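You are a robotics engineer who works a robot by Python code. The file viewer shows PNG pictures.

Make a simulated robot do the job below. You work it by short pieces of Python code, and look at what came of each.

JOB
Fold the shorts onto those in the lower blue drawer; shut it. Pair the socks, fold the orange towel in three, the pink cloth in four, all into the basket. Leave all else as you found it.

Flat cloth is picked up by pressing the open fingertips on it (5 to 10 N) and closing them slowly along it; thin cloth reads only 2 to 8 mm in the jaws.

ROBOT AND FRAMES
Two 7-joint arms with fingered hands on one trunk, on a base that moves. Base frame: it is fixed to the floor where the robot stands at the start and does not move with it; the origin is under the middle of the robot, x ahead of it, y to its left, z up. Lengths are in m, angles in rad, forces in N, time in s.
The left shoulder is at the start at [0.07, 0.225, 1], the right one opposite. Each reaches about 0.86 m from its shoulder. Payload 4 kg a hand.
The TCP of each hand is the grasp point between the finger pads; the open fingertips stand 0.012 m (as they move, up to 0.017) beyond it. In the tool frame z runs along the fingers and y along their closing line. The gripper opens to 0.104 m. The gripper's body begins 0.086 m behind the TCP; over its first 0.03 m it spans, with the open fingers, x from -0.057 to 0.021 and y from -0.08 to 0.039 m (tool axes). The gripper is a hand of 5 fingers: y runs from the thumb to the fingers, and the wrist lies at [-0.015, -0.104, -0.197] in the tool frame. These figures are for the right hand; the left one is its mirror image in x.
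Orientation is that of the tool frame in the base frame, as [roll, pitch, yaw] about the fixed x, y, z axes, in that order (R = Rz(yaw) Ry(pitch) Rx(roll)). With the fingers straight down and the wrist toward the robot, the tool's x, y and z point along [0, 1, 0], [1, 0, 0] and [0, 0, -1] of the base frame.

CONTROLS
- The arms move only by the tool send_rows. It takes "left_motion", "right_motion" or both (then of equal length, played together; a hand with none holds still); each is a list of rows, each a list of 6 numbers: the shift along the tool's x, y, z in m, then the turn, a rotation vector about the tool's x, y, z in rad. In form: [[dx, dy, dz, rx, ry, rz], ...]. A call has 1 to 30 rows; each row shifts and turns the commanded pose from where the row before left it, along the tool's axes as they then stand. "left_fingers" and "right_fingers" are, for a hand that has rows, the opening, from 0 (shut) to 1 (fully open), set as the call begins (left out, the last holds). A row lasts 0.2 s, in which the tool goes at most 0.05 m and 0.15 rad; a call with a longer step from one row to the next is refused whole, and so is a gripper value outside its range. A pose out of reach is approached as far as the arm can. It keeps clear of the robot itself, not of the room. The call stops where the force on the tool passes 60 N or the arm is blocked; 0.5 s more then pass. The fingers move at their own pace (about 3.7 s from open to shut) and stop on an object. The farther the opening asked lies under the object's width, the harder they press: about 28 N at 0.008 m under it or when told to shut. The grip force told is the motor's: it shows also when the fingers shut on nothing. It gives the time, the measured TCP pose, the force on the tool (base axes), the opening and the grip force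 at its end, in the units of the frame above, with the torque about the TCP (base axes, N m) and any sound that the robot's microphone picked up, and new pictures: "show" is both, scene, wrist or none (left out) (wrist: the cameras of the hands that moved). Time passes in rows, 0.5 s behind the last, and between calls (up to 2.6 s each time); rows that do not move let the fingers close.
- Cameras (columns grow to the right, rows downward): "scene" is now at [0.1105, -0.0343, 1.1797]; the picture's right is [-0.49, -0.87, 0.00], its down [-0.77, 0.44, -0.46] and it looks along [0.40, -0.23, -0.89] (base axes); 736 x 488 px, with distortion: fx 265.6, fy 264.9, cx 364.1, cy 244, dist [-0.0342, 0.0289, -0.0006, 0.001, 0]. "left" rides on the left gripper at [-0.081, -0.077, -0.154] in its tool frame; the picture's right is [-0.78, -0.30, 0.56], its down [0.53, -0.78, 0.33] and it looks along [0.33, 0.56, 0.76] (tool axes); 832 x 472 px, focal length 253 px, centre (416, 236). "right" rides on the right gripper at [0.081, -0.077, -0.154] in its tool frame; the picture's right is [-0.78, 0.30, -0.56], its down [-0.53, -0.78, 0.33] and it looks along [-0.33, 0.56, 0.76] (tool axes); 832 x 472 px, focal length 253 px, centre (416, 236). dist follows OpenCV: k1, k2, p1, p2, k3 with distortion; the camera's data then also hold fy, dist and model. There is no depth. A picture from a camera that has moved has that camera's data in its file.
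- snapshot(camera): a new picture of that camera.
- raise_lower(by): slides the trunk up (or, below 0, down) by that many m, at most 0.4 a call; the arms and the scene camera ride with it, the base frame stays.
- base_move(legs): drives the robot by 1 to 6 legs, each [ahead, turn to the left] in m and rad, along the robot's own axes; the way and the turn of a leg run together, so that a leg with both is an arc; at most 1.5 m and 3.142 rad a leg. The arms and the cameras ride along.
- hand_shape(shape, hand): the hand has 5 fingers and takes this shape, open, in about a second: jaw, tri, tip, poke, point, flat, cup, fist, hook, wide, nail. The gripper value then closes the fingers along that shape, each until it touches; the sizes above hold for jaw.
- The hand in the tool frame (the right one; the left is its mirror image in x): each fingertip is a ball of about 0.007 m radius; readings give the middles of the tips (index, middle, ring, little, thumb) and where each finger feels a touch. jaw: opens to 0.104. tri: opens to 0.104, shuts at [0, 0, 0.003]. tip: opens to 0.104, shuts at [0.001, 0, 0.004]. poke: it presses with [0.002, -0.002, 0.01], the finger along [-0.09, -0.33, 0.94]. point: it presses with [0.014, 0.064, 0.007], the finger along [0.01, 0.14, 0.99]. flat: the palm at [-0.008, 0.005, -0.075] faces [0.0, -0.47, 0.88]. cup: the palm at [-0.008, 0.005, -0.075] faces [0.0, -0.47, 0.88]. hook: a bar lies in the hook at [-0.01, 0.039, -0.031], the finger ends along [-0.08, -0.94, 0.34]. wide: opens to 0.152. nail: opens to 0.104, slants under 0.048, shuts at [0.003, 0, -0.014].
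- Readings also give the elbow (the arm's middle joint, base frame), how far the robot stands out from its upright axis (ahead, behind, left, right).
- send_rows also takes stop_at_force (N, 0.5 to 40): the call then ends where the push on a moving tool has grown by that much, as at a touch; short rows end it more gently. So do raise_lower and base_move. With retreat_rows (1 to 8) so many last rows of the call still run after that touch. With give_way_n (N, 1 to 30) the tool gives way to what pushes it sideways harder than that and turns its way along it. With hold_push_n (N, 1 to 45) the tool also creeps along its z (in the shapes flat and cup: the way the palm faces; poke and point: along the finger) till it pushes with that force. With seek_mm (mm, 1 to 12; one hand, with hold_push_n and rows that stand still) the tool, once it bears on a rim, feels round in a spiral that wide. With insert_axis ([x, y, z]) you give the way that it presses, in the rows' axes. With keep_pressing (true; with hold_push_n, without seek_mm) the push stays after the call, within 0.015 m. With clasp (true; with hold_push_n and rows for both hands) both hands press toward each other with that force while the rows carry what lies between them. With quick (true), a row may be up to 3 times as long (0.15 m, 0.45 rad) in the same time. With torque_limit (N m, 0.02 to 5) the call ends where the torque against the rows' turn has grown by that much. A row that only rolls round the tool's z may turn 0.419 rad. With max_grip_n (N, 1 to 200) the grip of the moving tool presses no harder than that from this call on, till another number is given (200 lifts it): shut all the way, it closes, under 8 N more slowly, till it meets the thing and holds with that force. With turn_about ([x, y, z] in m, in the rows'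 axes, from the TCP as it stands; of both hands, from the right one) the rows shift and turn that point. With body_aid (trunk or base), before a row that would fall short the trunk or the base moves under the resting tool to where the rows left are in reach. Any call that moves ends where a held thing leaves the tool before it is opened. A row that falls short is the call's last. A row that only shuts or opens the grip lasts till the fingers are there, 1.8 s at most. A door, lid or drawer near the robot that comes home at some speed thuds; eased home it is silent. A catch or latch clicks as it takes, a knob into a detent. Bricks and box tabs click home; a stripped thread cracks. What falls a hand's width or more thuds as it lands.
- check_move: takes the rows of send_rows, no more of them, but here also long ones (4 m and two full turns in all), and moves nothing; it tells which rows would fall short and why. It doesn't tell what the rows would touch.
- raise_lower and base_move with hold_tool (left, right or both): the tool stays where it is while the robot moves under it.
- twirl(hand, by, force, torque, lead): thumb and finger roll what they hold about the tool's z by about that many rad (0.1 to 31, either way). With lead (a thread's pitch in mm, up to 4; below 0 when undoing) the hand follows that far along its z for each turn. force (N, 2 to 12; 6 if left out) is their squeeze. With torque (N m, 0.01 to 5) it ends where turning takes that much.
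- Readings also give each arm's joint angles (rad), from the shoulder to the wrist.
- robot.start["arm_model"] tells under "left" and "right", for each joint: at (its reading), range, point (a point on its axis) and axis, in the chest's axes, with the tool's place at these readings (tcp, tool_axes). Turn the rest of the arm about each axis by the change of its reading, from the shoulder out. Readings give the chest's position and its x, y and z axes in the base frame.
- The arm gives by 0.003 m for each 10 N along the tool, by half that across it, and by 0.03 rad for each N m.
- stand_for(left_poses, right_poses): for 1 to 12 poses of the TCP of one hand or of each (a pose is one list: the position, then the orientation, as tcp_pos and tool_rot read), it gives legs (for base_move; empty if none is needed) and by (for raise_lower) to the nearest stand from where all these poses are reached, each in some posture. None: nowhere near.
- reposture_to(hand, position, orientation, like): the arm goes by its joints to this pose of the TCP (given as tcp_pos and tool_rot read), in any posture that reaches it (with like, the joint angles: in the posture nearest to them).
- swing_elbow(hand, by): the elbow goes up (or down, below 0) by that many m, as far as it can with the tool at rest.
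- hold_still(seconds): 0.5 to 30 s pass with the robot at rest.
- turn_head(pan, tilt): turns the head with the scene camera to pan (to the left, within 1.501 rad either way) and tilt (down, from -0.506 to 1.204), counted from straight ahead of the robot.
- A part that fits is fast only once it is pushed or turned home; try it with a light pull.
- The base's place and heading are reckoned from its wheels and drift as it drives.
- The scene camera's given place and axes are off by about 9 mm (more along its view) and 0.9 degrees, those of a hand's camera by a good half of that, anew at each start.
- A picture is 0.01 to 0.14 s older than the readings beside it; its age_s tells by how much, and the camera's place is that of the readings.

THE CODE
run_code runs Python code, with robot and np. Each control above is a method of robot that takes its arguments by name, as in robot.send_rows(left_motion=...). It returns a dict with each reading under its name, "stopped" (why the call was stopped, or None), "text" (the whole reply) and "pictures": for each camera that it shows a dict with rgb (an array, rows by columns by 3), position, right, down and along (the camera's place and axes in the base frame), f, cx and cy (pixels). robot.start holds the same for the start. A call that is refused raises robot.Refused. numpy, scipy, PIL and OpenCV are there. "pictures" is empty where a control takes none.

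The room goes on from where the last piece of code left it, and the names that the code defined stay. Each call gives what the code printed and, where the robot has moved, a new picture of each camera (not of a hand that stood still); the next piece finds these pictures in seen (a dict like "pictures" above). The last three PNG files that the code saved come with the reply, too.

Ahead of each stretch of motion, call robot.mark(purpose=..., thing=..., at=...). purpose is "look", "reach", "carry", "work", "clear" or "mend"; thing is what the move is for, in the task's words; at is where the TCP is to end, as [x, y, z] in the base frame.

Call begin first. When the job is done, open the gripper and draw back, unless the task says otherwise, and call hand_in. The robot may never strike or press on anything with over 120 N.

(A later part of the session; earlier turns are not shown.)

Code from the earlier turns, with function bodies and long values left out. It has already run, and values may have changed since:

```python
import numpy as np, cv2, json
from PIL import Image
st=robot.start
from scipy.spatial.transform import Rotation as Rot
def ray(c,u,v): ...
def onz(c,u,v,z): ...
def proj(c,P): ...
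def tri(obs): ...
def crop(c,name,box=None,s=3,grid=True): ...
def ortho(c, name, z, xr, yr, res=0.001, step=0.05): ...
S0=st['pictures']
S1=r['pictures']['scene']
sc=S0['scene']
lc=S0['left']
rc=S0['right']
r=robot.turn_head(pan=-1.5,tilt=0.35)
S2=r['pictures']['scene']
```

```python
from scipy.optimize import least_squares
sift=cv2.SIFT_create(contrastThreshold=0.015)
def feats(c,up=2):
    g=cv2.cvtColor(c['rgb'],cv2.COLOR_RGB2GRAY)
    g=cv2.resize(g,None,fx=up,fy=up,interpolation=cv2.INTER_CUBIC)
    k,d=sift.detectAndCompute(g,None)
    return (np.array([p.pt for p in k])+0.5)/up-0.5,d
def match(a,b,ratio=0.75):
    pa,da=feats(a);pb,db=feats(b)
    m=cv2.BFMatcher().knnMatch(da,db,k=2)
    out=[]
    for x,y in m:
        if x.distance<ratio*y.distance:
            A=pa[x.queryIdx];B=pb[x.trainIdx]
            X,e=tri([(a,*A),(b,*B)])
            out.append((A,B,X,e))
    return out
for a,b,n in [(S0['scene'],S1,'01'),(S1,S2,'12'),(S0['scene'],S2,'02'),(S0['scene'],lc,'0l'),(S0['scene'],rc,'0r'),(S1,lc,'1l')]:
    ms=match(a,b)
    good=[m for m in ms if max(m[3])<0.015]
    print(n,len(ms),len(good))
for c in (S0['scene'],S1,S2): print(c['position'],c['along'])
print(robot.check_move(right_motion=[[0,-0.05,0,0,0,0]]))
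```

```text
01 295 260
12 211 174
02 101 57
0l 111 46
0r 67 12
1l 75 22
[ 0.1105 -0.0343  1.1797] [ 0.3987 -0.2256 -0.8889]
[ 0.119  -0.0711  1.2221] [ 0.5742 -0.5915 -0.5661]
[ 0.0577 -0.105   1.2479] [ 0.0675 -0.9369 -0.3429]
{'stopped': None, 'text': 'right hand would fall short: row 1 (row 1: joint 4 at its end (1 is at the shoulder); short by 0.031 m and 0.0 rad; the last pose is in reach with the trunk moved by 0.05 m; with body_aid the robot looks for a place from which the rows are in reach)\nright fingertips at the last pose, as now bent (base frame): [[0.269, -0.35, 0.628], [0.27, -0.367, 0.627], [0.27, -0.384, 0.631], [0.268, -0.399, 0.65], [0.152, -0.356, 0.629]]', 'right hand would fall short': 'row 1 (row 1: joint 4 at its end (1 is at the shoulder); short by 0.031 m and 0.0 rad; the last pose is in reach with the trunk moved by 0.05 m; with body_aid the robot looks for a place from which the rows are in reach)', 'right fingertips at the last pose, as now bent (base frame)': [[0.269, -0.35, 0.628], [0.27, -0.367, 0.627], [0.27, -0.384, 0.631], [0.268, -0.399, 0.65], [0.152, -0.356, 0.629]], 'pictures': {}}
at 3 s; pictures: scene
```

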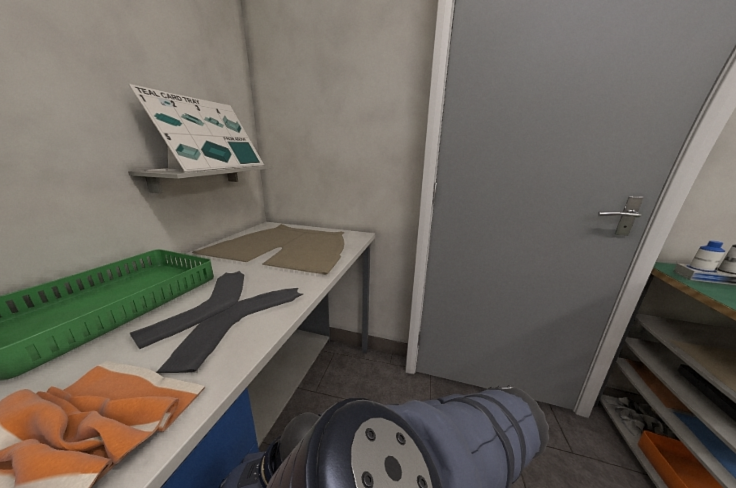

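```python
CAL={'scene':np.zeros(6),'left':np.zeros(6),'right':np.zeros(6)}
def cam_R(c):
    R=np.stack([c['right'],c['down'],c['along']],1).astype(float)
    U,_,V=np.linalg.svd(R);return U@V
def fix(c,name,cal=None):
    e=(cal or CAL)[name];R=cam_R(c);o=dict(c)
    R2=R@Rot.from_rotvec(e[:3]).as_matrix()
    o['right'],o['down'],o['along']=R2.T
    o['position']=np.array(c['position'])+R@e[3:]
    return o
def normrays(c,P):
    P=np.array(P,float).reshape(-1,2);fy=c.get('fy',c['f'])
    if c.get('dist') is not None:
        K=np.array([[c['f'],0,c['cx']],[0,fy,c['cy']],[0,0,1.]])
        xy=cv2.undistortPointsIter(P[:,None,:],K,np.array(c['dist'],float),None,None,(3,50,1e-9))[:,0]
    else: xy=np.stack([(P[:,0]-c['cx'])/c['f'],(P[:,1]-c['cy'])/fy],1)
    d=np.c_[xy,np.ones(len(xy))];return d/np.linalg.norm(d,axis=1,keepdims=True)
PAIRS=[]
def addpair(a,na,b,nb,thr=0.02,ratio=0.75):
    ms=[m for m in match(a,b,ratio) if max(m[3])<thr and np.linalg.norm(m[2]-a['position'])>0.2 and (m[2]-a['position'])@a['along']>0.1 and (m[2]-b['position'])@b['along']>0.1 and m[2][2]>-0.3]
    if len(ms)<5: return 0
    PAIRS.append((a,na,normrays(a,[m[0] for m in ms]),b,nb,normrays(b,[m[1] for m in ms])));return len(ms)
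def epi(cal,pr):
    a,na,ra,b,nb,rb=pr
    A=fix(a,na,cal);B=fix(b,nb,cal)
    da=ra@cam_R(A).T;db=rb@cam_R(B).T;t=B['position']-A['position'];t=t/np.linalg.norm(t)
    n1=np.cross(t,da);n2=np.cross(t,db)
    return 260*np.einsum('ij,ij->i',n1,db)/np.sqrt((n1**2).sum(1)+(n2**2).sum(1))
KNOWN=[] # (cam,name,uv,X,sigma_px)
def unpack(x): return {'scene':x[:6],'left':x[6:12],'right':x[12:18]}
SIG=np.r_[[0.009]*3,0.005,0.005,0.008,[0.005]*3,[0.003]*3,[0.005]*3,[0.003]*3]
def calres(x,cs=0.4):
    cal=unpack(x);out=[x/SIG]
    for pr in PAIRS:
        e=epi(cal,pr)/cs
        out.append(np.sign(e)*np.sqrt(np.log1p(e*e))*min(1,np.sqrt(40/len(e))))
    for c,n,uv,X,s in KNOWN:
        out.append((proj(fix(c,n,cal),X)[0][0]-uv)/s)
    return np.concatenate(out)
def calibrate():
    global CAL
    x=np.r_[CAL['scene'],CAL['left'],CAL['right']]
    for cs in (3,1,0.4):
        s=least_squares(calres,x,args=(cs,),x_scale=SIG);x=s.x
    CAL=unpack(x);cov=np.linalg.inv(s.jac.T@s.jac)
    for i,k in enumerate(CAL): print(k,np.round(CAL[k]*1000,1),'+-',np.round(np.sqrt(np.diag(cov))[6*i:6*i+6]*1000,1))
    print([round(float(np.median(abs(epi(CAL,p)))),2) for p in PAIRS])
sc=S0['scene']
for a,na,b,nb in [(sc,'scene',S1,'scene'),(S1,'scene',S2,'scene'),(sc,'scene',S2,'scene'),(sc,'scene',lc,'left'),(sc,'scene',rc,'right'),(S1,'scene',lc,'left'),(S1,'scene',rc,'right')]:
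    print(addpair(a,na,b,nb))
calibrate()
def tipsworld(r,h):
    R=Rot.from_euler('xyz',r[h+'_tool_rot']).as_matrix()
    return np.array(r[h+'_tcp_pos'])+np.array(r[h+'_fingertips'])@R.T
for c,n in ((sc,'scene'),(S1,'scene'),(lc,'left'),(rc,'right')):
    for h in ('left','right'):
        if n in('scene',h): print(n,h,np.round(proj(fix(c,n),tipsworld(st,h))[0],1).tolist())
f0,f1,fl,fr=fix(sc,'scene'),fix(S1,'scene'),fix(lc,'left'),fix(rc,'right')
print('table corner',tri([(f0,236,207),(fl,557,453),(f1,134,434)]))
print('pink corner',tri([(f0,236.5,180.5),(fl,546,395),(f1,142,394)]))
print('orange corner',tri([(f0,339,80),(fl,696,116),(f1,263,258)]))
print('table far corner',tri([(f0,220,11),(fl,439,62),(f1,150,217)]))
print('upper handle R',tri([(f0,420,215),(fr,414,145),(f1,364,372)]))
print('lower handle R',tri([(f0,407.5,252),(fr,336,232),(f1,363,413)]))
print('lower handle L',tri([(f0,360,264),(fr,243,150),(f1,313,445)]))
print('lower handle R base',tri([(f0,405,241),(fr,351,219),(f1,358,398)]))
print('lower handle L base',tri([(f0,357,253),(fr,266,136),(f1,308,431)]))
```

```text
233
151
31
46
8
22
0
scene [ -1.1  -3.6 -17.4   3.5   6.3  16.2] +- [2.2 2.1 1.2 1.6 1.6 1.6]
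left [ 3.9 -3.3  6.3  0.4 -2.4 -3. ] +- [4.  2.7 2.3 2.1 2.5 2.5]
right [-1.7  0.9  2.  -0.2  1.4 -0.7] +- [4.3 4.2 3.6 2.5 2.7 2.9]
[0.25, 0.25, 0.35, 0.14, 1.47, 0.14]
scene left [[142.9, 19.0], [129.7, 21.7], [111.7, 19.4], [81.3, 1.0], [152.9, 64.5]]
scene right [[437.0, 222.7], [442.4, 219.6], [448.4, 216.2], [456.6, 209.6], [470.0, 261.0]]
scene left [[50.3, 256.2], [31.4, 261.7], [6.1, 264.8], [-32.3, 259.7], [43.2, 302.6]]
scene right [[384.1, 371.7], [388.5, 366.6], [393.2, 361.3], [398.7, 352.8], [428.7, 408.4]]
left left [[402.0, 226.6], [388.7, 236.7], [371.8, 244.4], [345.4, 250.3], [443.2, 372.7]]
right right [[429.0, 220.9], [443.3, 230.6], [459.1, 239.0], [486.6, 243.4], [386.4, 364.5]]
table corner (array([0.43826855, 0.02719863, 0.79746762]), [0.0012320595506790375, 0.0013217058703772048, 0.00033843996874109657])
pink corner (array([0.48484809, 0.00872103, 0.80557188]), [0.0005436219839537966, 0.0009300054657890137, 0.0004195145340516936])
orange corner (array([ 0.67002069, -0.27802356,  0.79994856]), [0.001076414203080206, 0.0006135352945155083, 0.0005432059712040725])
table far corner (array([ 1.13277883, -0.12600293,  0.7922734 ]), [0.00014115324016583853, 0.0006960853890892959, 0.0005694938347498071])
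upper handle R (array([ 0.33462323, -0.30178216,  0.66883137]), [0.0033597034036240004, 0.0025254056807182093, 0.0008541181139371002])
lower handle R (array([ 0.33177344, -0.29972185,  0.4898143 ]), [0.0014493338936233872, 0.00145514250824899, 0.002885257943024183])
lower handle L (array([ 0.36284673, -0.16742673,  0.48819964]), [0.0013082635040927513, 0.002419735136429911, 0.0017959460578485735])
lower handle R base (array([ 0.3627128 , -0.31108878,  0.49210546]), [0.002216996530013036, 0.004050523164987671, 0.0018539666522280596])
lower handle L base (array([ 0.39261684, -0.17455733,  0.49456204]), [0.0022560525958993023, 0.0023347532445297924, 0.0017480769661564523])
at 3 s; pictures: none, as the robot has not moved
```

```python
def draw(c,pts,name,box=None,s=4,col=(255,0,0),rad=None):
    im=c['rgb'];
    if box is None: box=(0,0,im.shape[1],im.shape[0])
    x0,y0,x1,y1=box
    o=cv2.resize(np.ascontiguousarray(im[y0:y1,x0:x1]),None,fx=s,fy=s,interpolation=cv2.INTER_CUBIC)
    uv,Z=proj(c,pts)
    for (u,v),z in zip(uv,Z):
        if z>0: cv2.circle(o,(int((u-x0+.5)*s),int((v-y0+.5)*s)),int(rad/z*c['f']*s) if rad else 3,col,1)
    if name: Image.fromarray(o).save(name)
    return o
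A=draw(f0,tipsworld(st,'left'),None,(70,0,190,90),5,rad=0.007)
B=draw(f0,tipsworld(st,'right'),None,(400,190,520,280),5,rad=0.007)
C=draw(f1,tipsworld(st,'left'),None,(0,230,120,320),5,rad=0.007)
D=draw(f1,tipsworld(st,'right'),None,(350,330,470,420),5,rad=0.007)
E=draw(fl,tipsworld(st,'left'),None,(320,190,520,400),3,rad=0.007)
F=draw(fr,tipsworld(st,'right'),None,(330,190,530,400),3,rad=0.007)
o=np.vstack([np.hstack([A,B]),np.hstack([C,D]),np.hstack([E,F])])
Image.fromarray(np.clip(o*1.6,0,255).astype(np.uint8)).save('a.png')
f2=fix(S2,'scene')
for n,(u,v) in dict(nl=(134,434),fl=(150,217),fr=(473,150),nr=(617,191)).items():
    print(n,onz(f1,u,v,0.798))
print('nr',onz(f2,375,233.5,0.798),'fr',onz(f2,266,221.5,0.798))
```

```text
nl [0.43821393 0.02691141 0.798     ]
fl [ 1.11857028 -0.12481516  0.798     ]
fr [ 0.78005401 -1.64049951  0.798     ]
nr [ 0.10351741 -1.48900296  0.798     ]
nr [ 0.10073147 -1.48331528  0.798     ] fr [ 0.77850722 -1.63947343  0.798     ]
at 3 s; pictures: a.png
```

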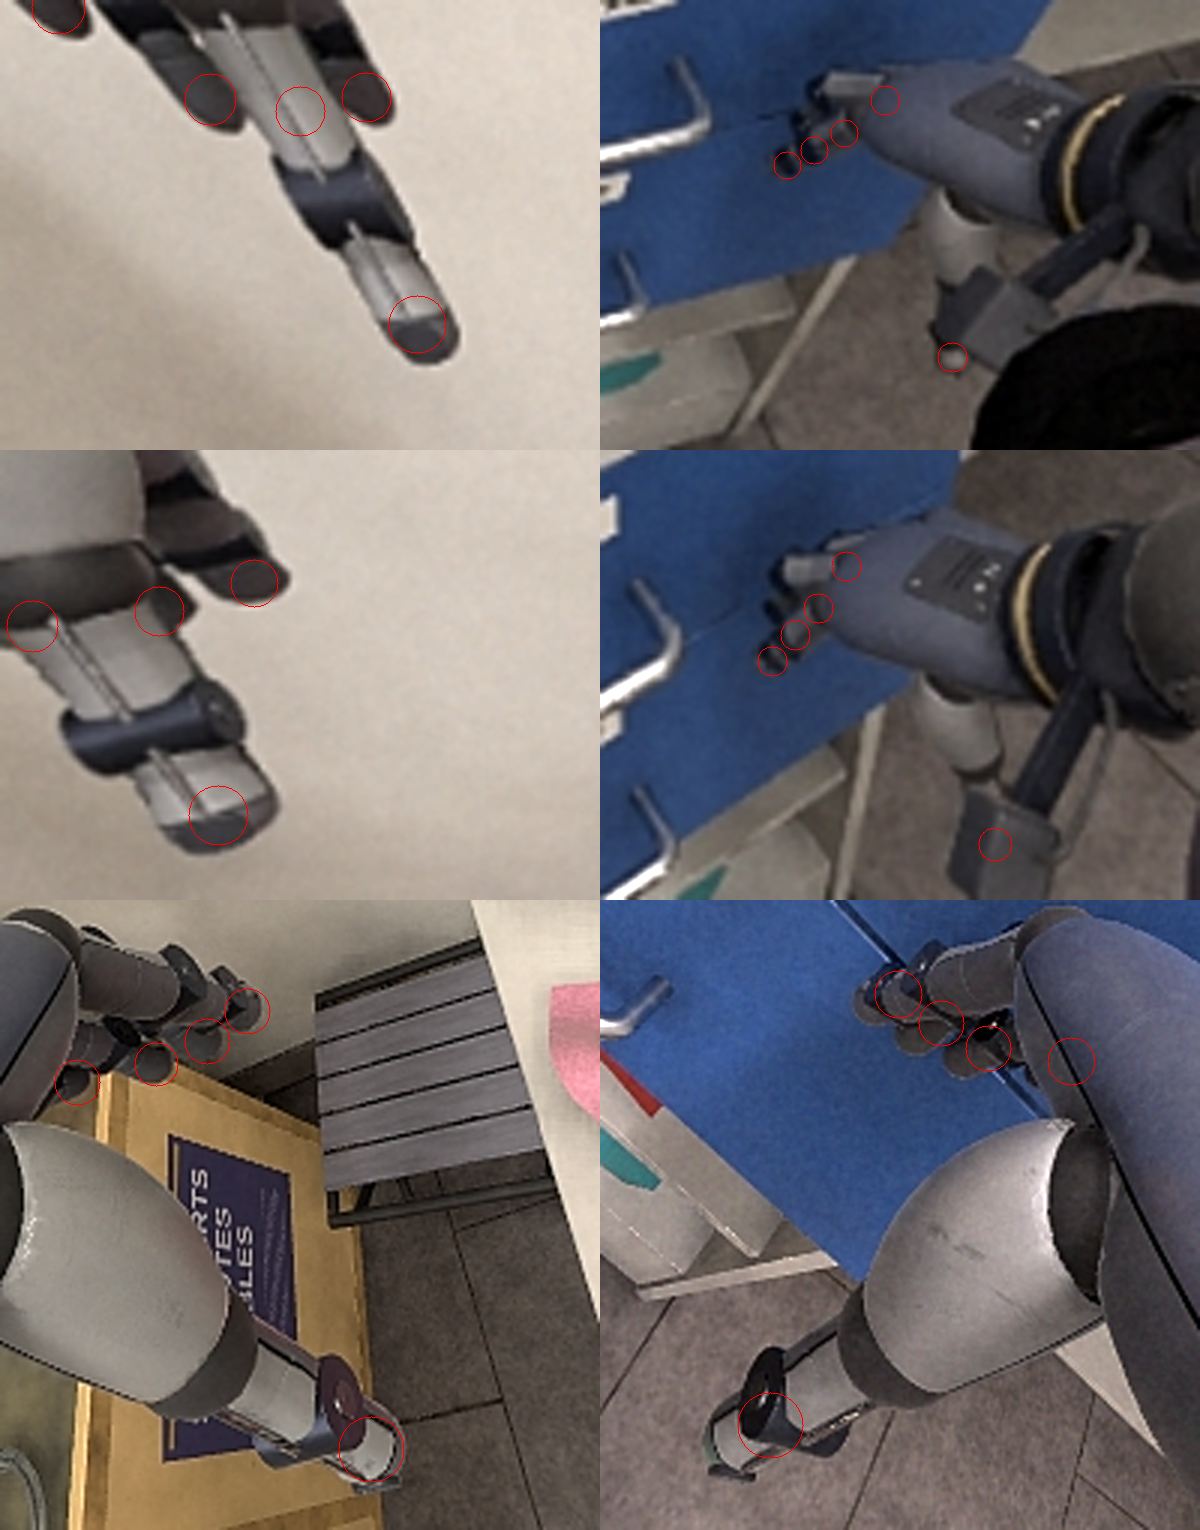

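```python
tr=tipsworld(st,'right');tl=tipsworld(st,'left')
for i,uv in ((0,(422.7,224)),(1,(435.7,234.7)),(2,(451.7,242.3)),(4,(378.3,370))): KNOWN.append((rc,'right',np.array(uv),tr[i],2.5))
for i,uv in ((0,(401.7,227.3)),(2,(372,244)),(4,(444,375))): KNOWN.append((lc,'left',np.array(uv),tl[i],2.5))
PAIRS.pop(4)
man=[((407.5,252),(336,232)),((360,264),(243,150)),((405,241),(351,219)),((357,253),(266,136)),((420,215),(414,145))]
PAIRS.append((sc,'scene',normrays(sc,[m[0] for m in man]),rc,'right',normrays(rc,[m[1] for m in man])))
calibrate()
# table frame: x into the table, y to the left, origin at near left corner
TF=np.array([0.438,0.027,-0.219]);ZT=0.798
def Rz(a): return Rot.from_euler('z',a).as_matrix()
def t2b(p): return Rz(TF[2])@np.array(p,float)+np.array([TF[0],TF[1],0])
def b2t(p): return (np.array(p,float)-np.array([TF[0],TF[1],0]))@Rz(TF[2])
def tcam(c,name):
    o=fix(c,name);R=Rz(TF[2])
    o['position']=b2t(o['position'])
    for k in('right','down','along'): o[k]=R.T@o[k]
    return o
t0,t1,t2,tlc,trc=tcam(sc,'scene'),tcam(S1,'scene'),tcam(S2,'scene'),tcam(lc,'left'),tcam(rc,'right')
ortho(t2,'a.png',ZT,(-0.1,0.8),(-1.7,-0.3),res=0.0011,step=0.1)
print('lower handle R',tri([(t0,407.5,252),(trc,336,232),(t1,363,413)]))
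print('lower handle L',tri([(t0,360,264),(trc,243,150),(t1,313,445)]))
print('lower handle R base',tri([(t0,405,241),(trc,351,219),(t1,358,398)]))
print('lower handle L base',tri([(t0,357,253),(trc,266,136),(t1,308,431)]))
print('upper handle R',tri([(t0,420,215),(trc,414,145),(t1,364,372)]))
print('drawer BL',tri([(t0,293,281),(trc,140,66)]))
print('drawer TR',tri([(t0,513,155),(trc,713,271),(t1,430,294)]))
print('under shelf corner',tri([(t0,580,182),(t1,495,288),(t2,329,338)]))
print('wall shelf',tri([(t1,380,83),(t2,129,172)]),tri([(t1,417,85),(t2,182,175)]),tri([(t1,498,83),(t2,264,166)]))
for n,uv in dict(doorL=(411,373),doorR=(585,417),leg=(364,352),shelfback=(600,398),shelf2=(648,486)).items(): print(n,onz(t2,*uv,0))
for n,uv in dict(c1=(193,250),c2=(178,350),c3=(163,480),bench=(210,257)).items(): print(n,onz(t0,*uv,0))
print('robot',b2t([0,0,0]))
```

```text
scene [ -0.4  -3.7 -17.4   3.2   6.5  16.5] +- [2.1 1.9 0.9 1.3 1.4 1.3]
left [ 4.4 -3.7  5.9  0.2 -2.9 -2.4] +- [3.8 2.7 2.3 1.1 1.3 1.5]
right [ 0.2  1.6 -1.8  4.9 -0.9 -0.9] +- [4.7 4.4 4.4 1.2 1.4 2.2]
[0.25, 0.25, 0.33, 0.14, 0.13, 0.32]
lower handle R (array([-0.03059148, -0.34250408,  0.49047383]), [0.0010083453573883655, 0.0048299578592131635, 0.004326486079844448])
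lower handle L (array([-0.02902441, -0.20626047,  0.4884025 ]), [0.001184866234935356, 0.0005149696391885788, 0.0011341669393508443])
lower handle R base (array([ 0.00124866, -0.3465376 ,  0.49458192]), [0.00026051455821903766, 0.0005337637814857882, 0.0003175648338215252])
lower handle L base (array([ 0.00121415, -0.2068336 ,  0.49571493]), [0.0016493363303662835, 0.0006923705441595059, 0.0018356611016629866])
upper handle R (array([-0.03040899, -0.34280135,  0.67376281]), [0.0014427642917903354, 0.0007162438987187313, 0.0019863142203107005])
drawer BL (array([ 0.00918001, -0.00376703,  0.39383732]), [0.0014196228002094115, 0.0014196228002094126])
drawer TR (array([ 0.00555961, -0.54593435,  0.76286307]), [0.0011879690043804436, 0.0001952325625329073, 0.0012048031637600276])
under shelf corner (array([ 0.27189202, -1.49457998,  0.07676825]), [0.001815359363769556, 0.0016041884700057987, 0.0019141892328906045])
wall shelf (array([ 0.70183559, -0.87644415,  1.14541284]), [0.0010476310470027696, 0.0010476310470027435]) (array([ 0.59876562, -0.98032424,  1.1368246 ]), [0.004882803607319287, 0.004882803607318864]) (array([ 0.49041871, -1.32173246,  1.14774104]), [0.0005613405994744418, 0.0005613405994740938])
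doorL [-0.26961328 -1.44718461  0.        ]
doorR [-1.12196405 -1.44483348  0.        ]
leg [ 0.04224122 -1.52480843  0.        ]
shelfback [-1.24684451 -1.59645167  0.        ]
shelf2 [-1.20999213 -1.20557619  0.        ]
c1 [0.46491344 0.51174839 0.        ]
c2 [0.00450421 0.56704084 0.        ]
c3 [-0.40628935  0.59156023  0.        ]
bench [0.40311223 0.43168607 0.        ]
robot [-0.42167261 -0.12151219  0.        ]
at 3 s; pictures: a.png
```

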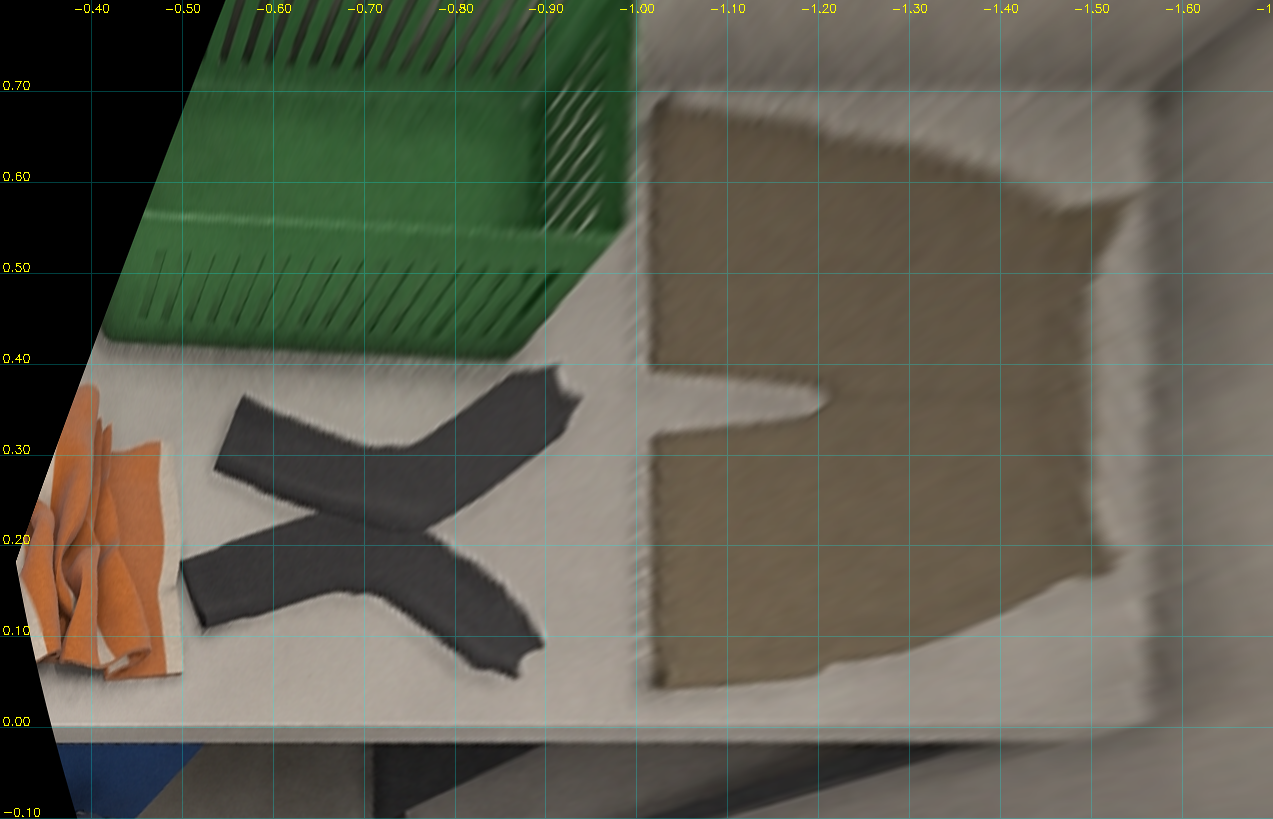

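```python
from scipy.interpolate import PchipInterpolator, CubicSpline
R0=np.array([[0,1,0],[1,0,0],[0,0,-1.]]).T
def ori(yaw=0,pitch=0,roll=0):
    # degrees, table frame; pitch: fingers tilt forward; roll: fingers tilt to tool +x (left)
    return Rz(np.radians(yaw))@R0@Rot.from_euler('x',-pitch,degrees=True).as_matrix()@Rot.from_euler('y',roll,degrees=True).as_matrix()
LAST=dict(r);LOG=[]
def upd(res):
    global LAST
    if 'left_tcp_pos' in res: LAST=res
    LOG.append(res);return res
def pose(h,res=None):
    res=res or LAST
    return b2t(res[h+'_tcp_pos']),Rz(-TF[2])@Rot.from_euler('xyz',res[h+'_tool_rot']).as_matrix()
def ypr(R):
    e=Rot.from_matrix(R@R0.T).as_euler('ZYX',degrees=True);return np.round([e[0],-e[1],e[2]],1)
def tips(h,res=None):
    res=res or LAST;p,R=pose(h,res);return p+np.array(res[h+'_fingertips'])@R.T
def base_t(res=None):
    x,y,hd=(res or LAST)['robot x, y, heading'];p=b2t([x,y,0]);return np.array([p[0],p[1],hd-TF[2]])
def rep(res=None,hands=('left','right')):
    res=res or LAST
    print('t',res['time_s'],'stopped',res['stopped'],'base',np.round(base_t(res),3),'chest z',res['chest position'][2],'out',res['stands out'])
    for h in hands:
        p,R=pose(h,res)
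        print(' ',h,np.round(p,4),'ypr',ypr(R),'F',np.round(Rz(-TF[2])@np.array(res[h+'_wrist_force']),1),'w',res[h+'_gripper_width'],'g',res[h+'_grip_force'],'elb',np.round(b2t(res[h+'_elbow']),2),'q',np.round(res[h+'_joint angles'],2).tolist())
    known=set(st.keys())
    for k,v in res.items():
        if k not in known: print('   ',k,':',v)
def dense(keys,ts=None,n=400):
    P=np.array([k[0] for k in keys],float);Rs=Rot.from_matrix([k[1] for k in keys])
    if ts is None:
        d=[max(np.linalg.norm(P[i+1]-P[i])/0.05,(Rs[i].inv()*Rs[i+1]).magnitude()/0.15,1e-3) for i in range(len(P)-1)]
        ts=np.r_[0,np.cumsum(d)]
    ts=np.array(ts,float)/ts[-1]
    q=Rs.as_quat()
    for i in range(1,len(q)):
        if q[i]@q[i-1]<0:q[i]*=-1
    s=np.linspace(0,1,n)
    return PchipInterpolator(ts,P)(s),Rot.from_quat(PchipInterpolator(ts,q)(s))
def plan(left=None,right=None,v=0.04,w=0.13,nmin=1,ease=True,start=None,sync=None):
    K={}
    for h,k in(('left',left),('right',right)):
        if k is not None: K[h]=[(start or {}).get(h) or pose(h)]+[(np.array(a,float),b) for a,b in k]
    ts=None
    if len(K)==2 and len(K['left'])==len(K['right']) and sync is not False:
        d=[max(max(np.linalg.norm(k[i+1][0]-k[i][0])/0.05,Rot.from_matrix(k[i][1].T@k[i+1][1]).magnitude()/0.15,1e-3) for k in K.values()) for i in range(len(K['left'])-1)]
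        ts=np.r_[0,np.cumsum(d)]
    D={h:dense(k,ts) for h,k in K.items()}
    c=np.max([np.maximum(np.linalg.norm(np.diff(P,axis=0),axis=1)/v,(R[:-1].inv()*R[1:]).magnitude()/w) for P,R in D.values()],0)+1e-9
    C=np.r_[0,np.cumsum(c)];tot=C[-1]
    n=max(nmin,int(np.ceil(tot+(1.4 if ease and tot>1.5 else 0))))
    wt=np.ones(n)
    if ease and n>=4: wt[0]=wt[-1]=0.45;wt[1]=wt[-2]=0.85
    cs=np.r_[0,np.cumsum(wt)]/wt.sum()*tot
    idx=np.interp(cs,C,np.arange(len(C)))
    out={};path={}
    for h,(P,R) in D.items():
        i0=np.minimum(idx.astype(int),len(P)-2);f=(idx-i0)[:,None]
        Pp=P[i0]*(1-f)+P[i0+1]*f
        Rr=R[i0]*Rot.from_rotvec((R[i0].inv()*R[i0+1]).as_rotvec()*f)
        out[h]=[np.r_[Rr[i].inv().apply(Pp[i+1]-Pp[i]),(Rr[i].inv()*Rr[i+1]).as_rotvec()].round(6).tolist() for i in range(n)]
        path[h]=(Pp,Rr)
    return out,path
def chk(left=None,right=None,**kw):
    rows,_=plan(left,right,**kw)
    n=len(next(iter(rows.values())))
    if n>30:
        kw=dict(kw);f=n/27;kw['v']=kw.get('v',0.04)*f;kw['w']=kw.get('w',0.13)*f
        rows,_=plan(left,right,**kw)
    res=robot.check_move(**{h+'_motion':m for h,m in rows.items()})
    print(n,'rows;',' | '.join(l for l in res['text'].split('\n') if 'fingertips at the last' not in l))
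    return 'would fall short' not in res['text']
def go(left=None,right=None,lf=None,rf=None,v=0.04,w=0.13,nmin=1,ease=True,start=None,sync=None,tail=0,quiet=False,**kw):
    rows,path=plan(left,right,v,w,nmin,ease,start,sync)
    for h in rows: rows[h]=rows[h]+[[0]*6]*tail
    n=len(next(iter(rows.values())));nc=int(np.ceil(n/30));per=int(np.ceil(n/nc))
    for i in range(nc):
        a={h+'_motion':m[i*per:(i+1)*per] for h,m in rows.items()}
        if lf is not None:a['left_fingers']=lf
        if rf is not None:a['right_fingers']=rf
        k=dict(kw)
        if i<nc-1:k.pop('show',None)
        res=upd(robot.send_rows(**a,**k))
        if res['stopped']:break
    if not quiet: rep(res,list(rows))
    return res
def mark(purpose,thing,at): robot.mark(purpose=purpose,thing=thing,at=np.round(t2b(at),3).tolist())
mark('reach','lower blue drawer handle',[-0.015,-0.275,0.47])
upd(robot.base_move(legs=[[0,-0.215]]));rep()
upd(robot.hand_shape(shape='hook',hand='right'));rep(hands=['right'])
print(LAST['right_fingertips'])
```

```text
t 4.2 stopped None base [-0.424 -0.119  0.01 ] chest z 0.9997 out [0.66, 0.27, 0.38, 0.5]
  left [ 0.1612 -0.0959  0.9799] ypr [ 0.4 -0.2  0. ] F [-0.4 -1.5 -1.3] w 0.1037 g 0.0 elb [-0.04  0.19  1.07] q [1.78, 0.32, -1.3, 1.56, 1.16, -1.68, 1.15]
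  right [-0.1585 -0.476   0.6309] ypr [ 0.5  0.1 -0.1] F [ 0.3 -1.   0.8] w 0.1037 g 0.1 elb [-0.57 -0.54  0.85] q [-1.03, 0.6, 0.53, 2.5, 0.6, -0.92, 0.25]
t 5.8 stopped None base [-0.424 -0.119  0.01 ] chest z 0.9997 out [0.66, 0.27, 0.38, 0.5]
  right [-0.1584 -0.4758  0.631 ] ypr [ 0.5  0.  -0.1] F [ 0.2 -1.   0.8] w 0.04 g 0.0 elb [-0.57 -0.54  0.85] q [-1.03, 0.6, 0.53, 2.5, 0.6, -0.92, 0.25]
[[0.0078, 0.0341, -0.0154], [-0.0098, 0.0386, -0.0098], [-0.0281, 0.0337, -0.014], [-0.0479, 0.0235, -0.0285], [0.0494, 0.0498, -0.0407]]
at 6 s; pictures: scene, right, left
```

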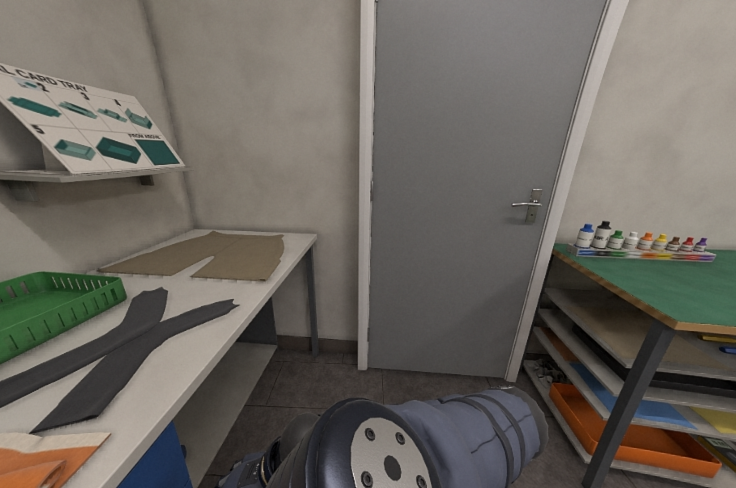

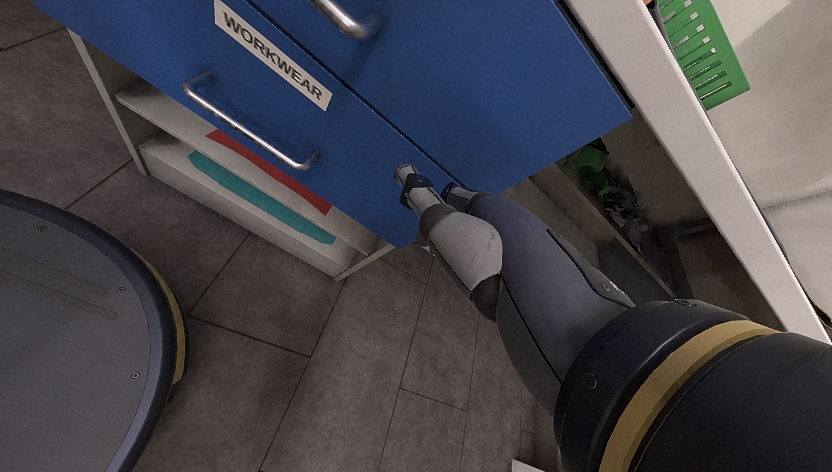

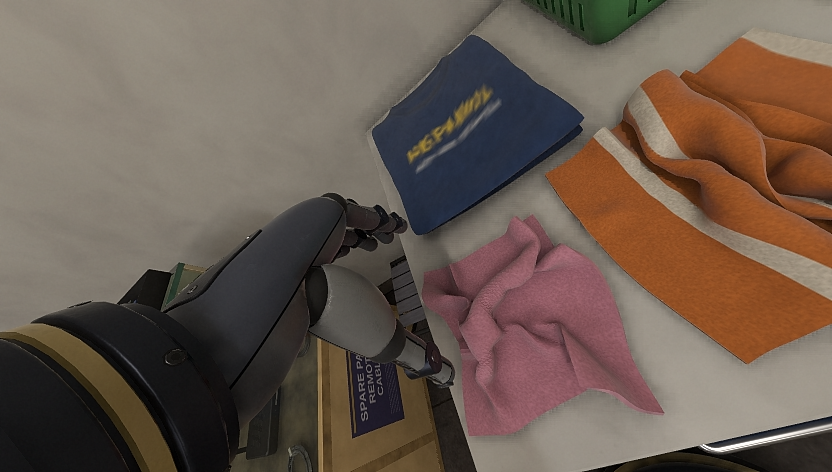

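```python
P1={k:v for k,v in seen.items()}
Rh=ori(0,66,0)
bar=np.array([-0.031,-0.243,0.492])
hookpt=np.array([0,0.043,-0.033])
pH=bar-Rh@hookpt;print(pH)
pre=pH+np.array([-0.025,0,0.045])
path=[([-0.12,-0.33,0.535],ori(0,40,0)),(pre,Rh)]
if chk(right=path):
    go(right=path,show='wrist')
```

```text
[-0.01834268 -0.243       0.43929524]
11 rows; every row is in reach
t 8.5 stopped None base [-0.424 -0.119  0.012] chest z 0.9998 out [0.66, 0.27, 0.38, 0.31]
  right [-0.0432 -0.2422  0.4845] ypr [-0.7 66.1  0.6] F [-2.5 -1.   0.4] w 0.04 g 0.0 elb [-0.47 -0.34  0.69] q [-0.42, -0.02, -0.27, 1.24, 0.25, 1.02, -0.31]
    right joints allow a turn about the tool's z of : [0.349, -5.061]
at 9 s; pictures: scene, right
```

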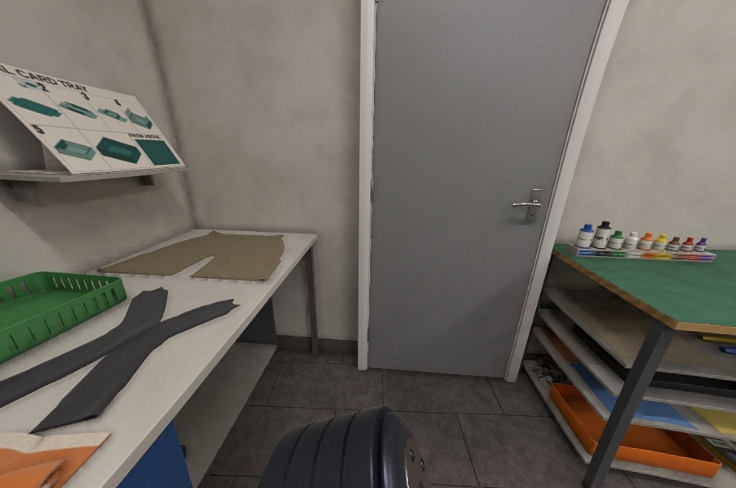

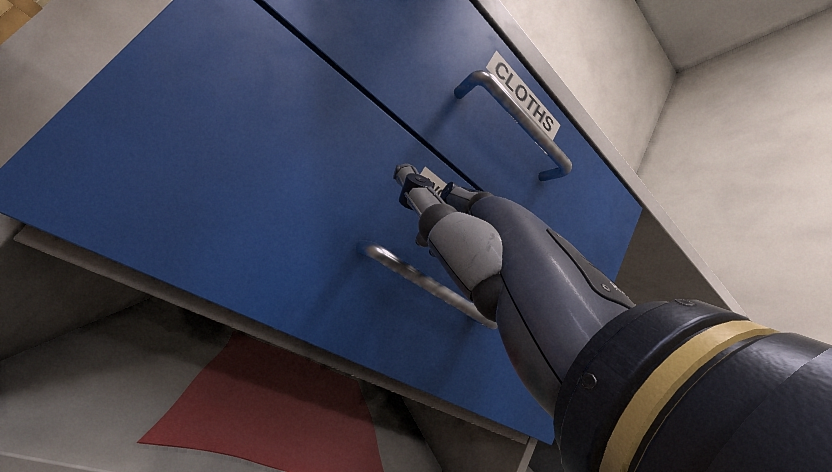

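```python
P2=dict(seen)
a=tcam(P1['right'],'right');b=tcam(P2['right'],'right')
A=draw(a,[[-0.031,-0.207,0.492],[-0.031,-0.345,0.492],[0.003,-0.207,0.492],[0.003,-0.345,0.492],[-0.031,-0.345,0.674]],None,(160,0,400,190),5)
B=draw(b,[[-0.031,-0.207,0.492],[-0.031,-0.345,0.492],[0.003,-0.207,0.492],[0.003,-0.345,0.492],[-0.031,-0.345,0.674],[-0.031,-0.207,0.674],[0.003,-0.207,0.674],[0.003,-0.345,0.674]],None,(340,50,580,340),5)
Image.fromarray(A).save('a.png');Image.fromarray(np.clip(B*1.4,0,255).astype(np.uint8)).save('b.png')
```

```text
at 9 s; pictures: a.png, b.png
```

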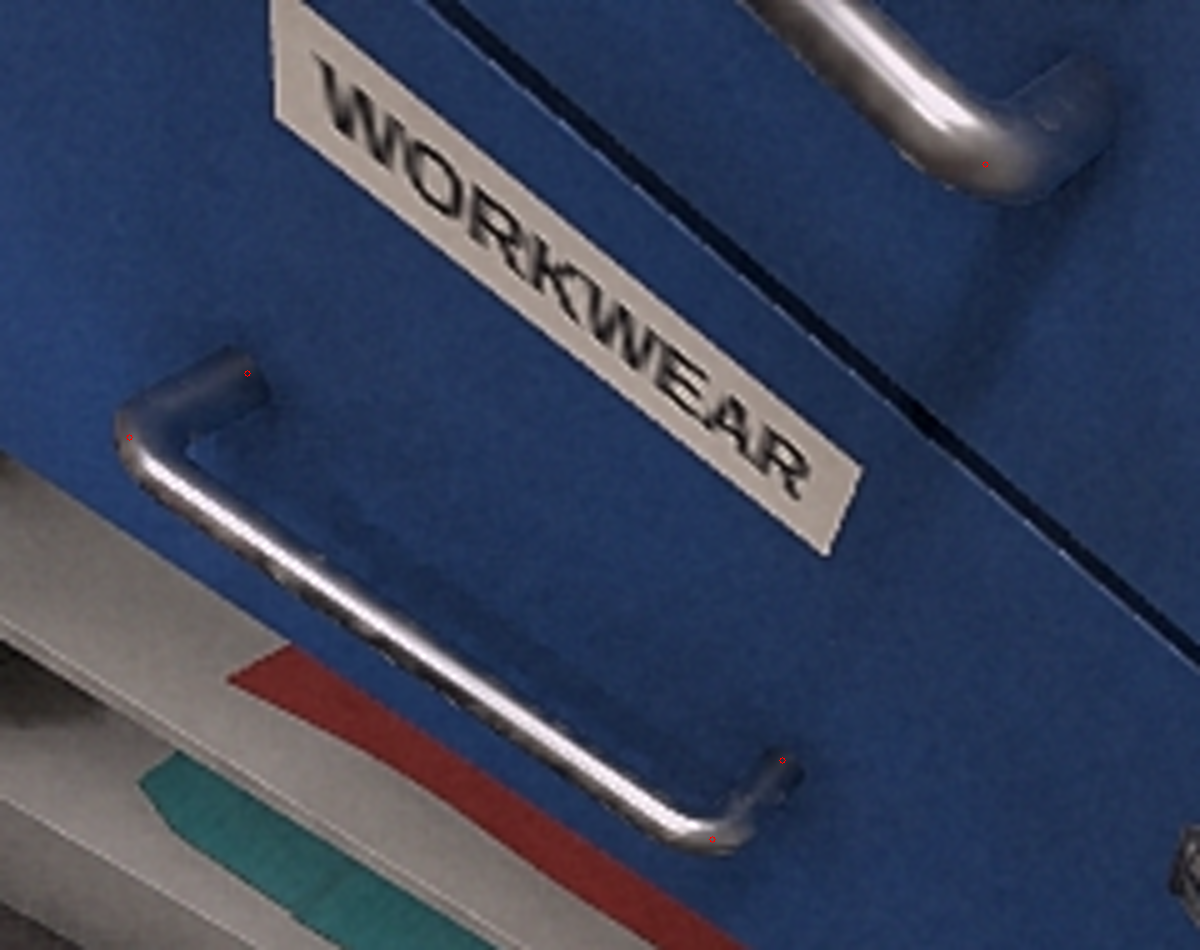

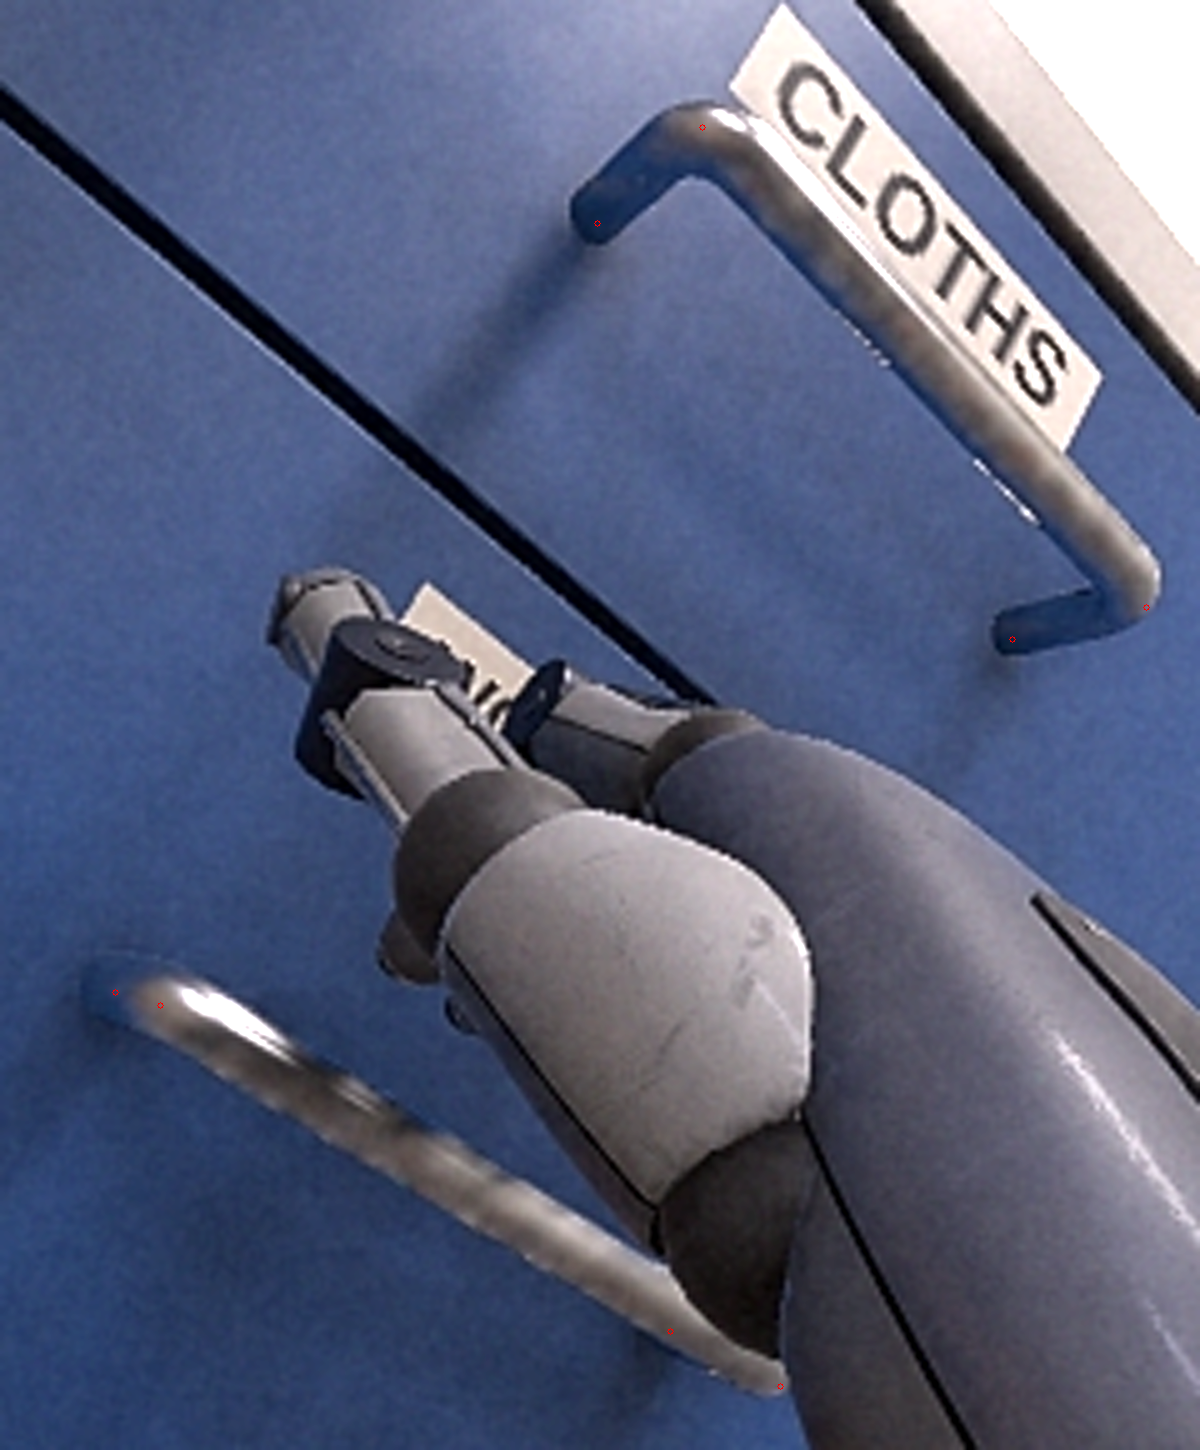

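```python
mark('reach','lower blue drawer handle',[-0.016,-0.243,0.441])
go(right=[([-0.019,-0.243,0.477],Rh),([-0.016,-0.243,0.465],Rh),([-0.016,-0.243,0.441],Rh)],v=0.012,stop_at_force=12,show='wrist')
print(np.round(tips('right'),4))
```

```text
t 11.0 stopped stopped in row 5 (right hand): the force on the tool changed by as much as was asked; the commanded pose now lies on the row's line, as far along as the tool got base [-0.424 -0.119  0.012] chest z 0.9997 out [0.66, 0.27, 0.38, 0.31]
  right [-0.0144 -0.2444  0.4704] ypr [ 2.9 66.1 -3.1] F [-2.4 -3.   9.9] w 0.04 g 0.0 elb [-0.44 -0.33  0.68] q [-0.32, -0.02, -0.26, 1.12, 0.25, 1.03, -0.31]
    right_touch : [None, None, None, [-0.0486, 0.02, -0.0266], None]
    right joints allow a turn about the tool's z of : [0.349, -5.236]
    stopped in row 5 (right hand) : the force on the tool changed by as much as was asked; the commanded pose now lies on the row's line, as far along as the tool got
[[-0.0165 -0.2351  0.507 ]
 [-0.0084 -0.2538  0.5077]
 [-0.0163 -0.2722  0.5058]
 [-0.0333 -0.2901  0.5031]
 [-0.0315 -0.1936  0.5313]]
at 11 s; pictures: scene, right
```

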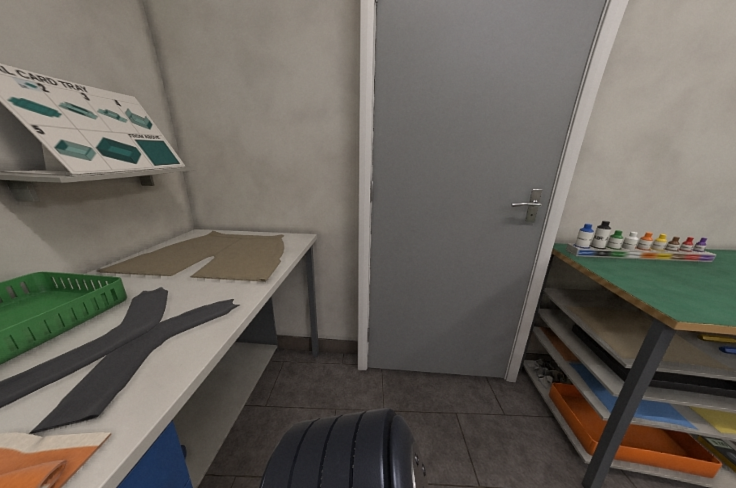

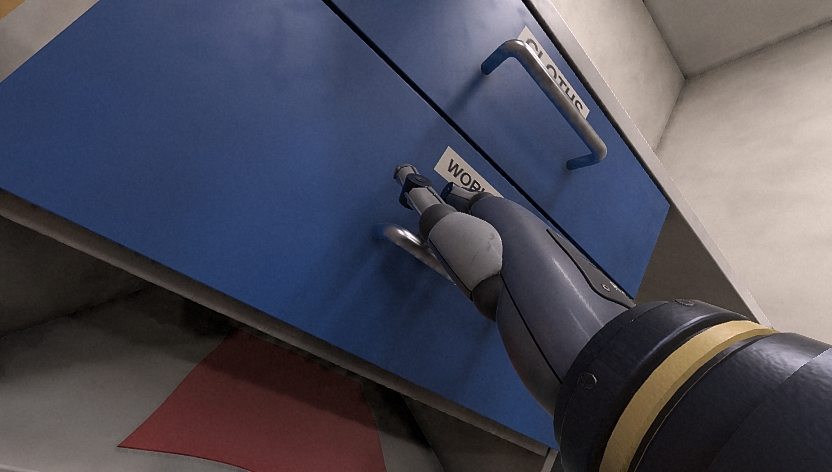

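```python
mark('mend','lower blue drawer handle',[-0.006,-0.245,0.447])
Rh=ori(14,80,0)
path=[([-0.009,-0.245,0.481],Rh),([-0.006,-0.245,0.470],Rh),([-0.006,-0.245,0.447],Rh)]
go(right=path,v=0.012,w=0.08,stop_at_force=20,show='wrist')
print(np.round(tips('right'),4))
```

```text
t 14.1 stopped stopped in row 9 (right hand): the force on the tool changed by as much as was asked; the commanded pose now lies on the row's line, as far along as the tool got base [-0.424 -0.119  0.01 ] chest z 0.9996 out [0.66, 0.27, 0.38, 0.31]
  right [-0.0037 -0.2451  0.4533] ypr [20.9 79.8 -6.5] F [-2.4 -6.7 13.4] w 0.0395 g 0.0 elb [-0.32 -0.35  0.67] q [0.02, 0.04, -0.39, 0.46, 0.14, 1.57, -0.04]
    right_touch : [None, [-0.015, 0.0393, -0.0045], None, [-0.0504, 0.0372, -0.0467], None]
    right joints allow a turn about the tool's z of : [1.047, -5.934]
    stopped in row 9 (right hand) : the force on the tool changed by as much as was asked; the commanded pose now lies on the row's line, as far along as the tool got
[[-0.0164 -0.239   0.4884]
 [-0.0064 -0.2543  0.49  ]
 [-0.0065 -0.2746  0.4872]
 [-0.0177 -0.297   0.4823]
 [-0.0467 -0.204   0.5085]]
at 14 s; pictures: scene, right
```

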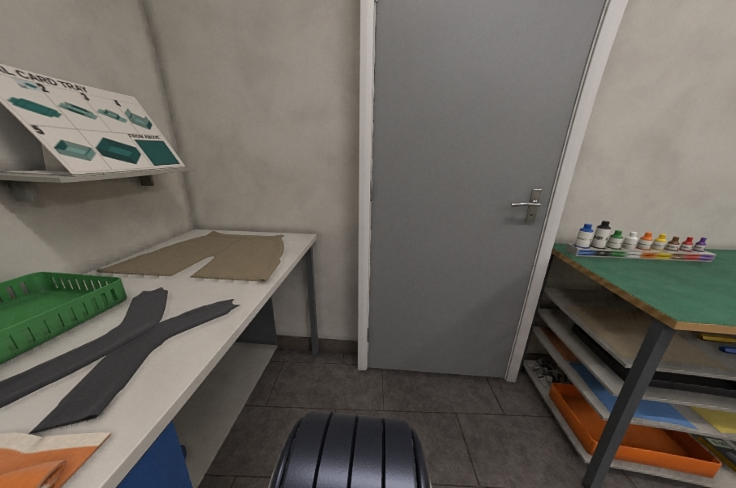

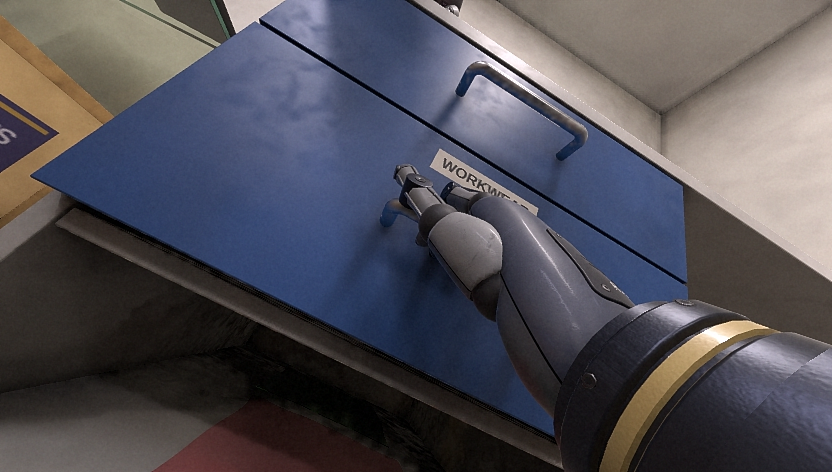

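```python
mark('work','lower blue drawer',[-0.41,-0.245,0.453])
p,R=pose('right')
go(right=[(p+[-0.045,0,0.002],R)],rf=0.45,v=0.008,show='wrist')
print(np.round(tips('right'),4))
```

```text
t 16.1 stopped None base [-0.424 -0.119  0.012] chest z 0.9997 out [0.66, 0.27, 0.38, 0.31]
  right [-0.044  -0.2438  0.4577] ypr [16.  79.6 -1.6] F [ 7.5  0.  13.1] w 0.0225 g 19.7 elb [-0.37 -0.36  0.67] q [-0.12, 0.07, -0.39, 0.65, 0.14, 1.52, -0.06]
    right_touch : [[0.0105, 0.0336, -0.0316], None, [-0.032, 0.0334, -0.0485], [-0.0485, 0.0314, -0.0471], None]
    right joints allow a turn about the tool's z of : [1.222, -5.76]
[[-0.0694 -0.2416  0.4806]
 [-0.0696 -0.2608  0.4723]
 [-0.0729 -0.2793  0.4714]
 [-0.064  -0.2965  0.4798]
 [-0.0865 -0.2145  0.5161]]
at 16 s; pictures: scene, right
```

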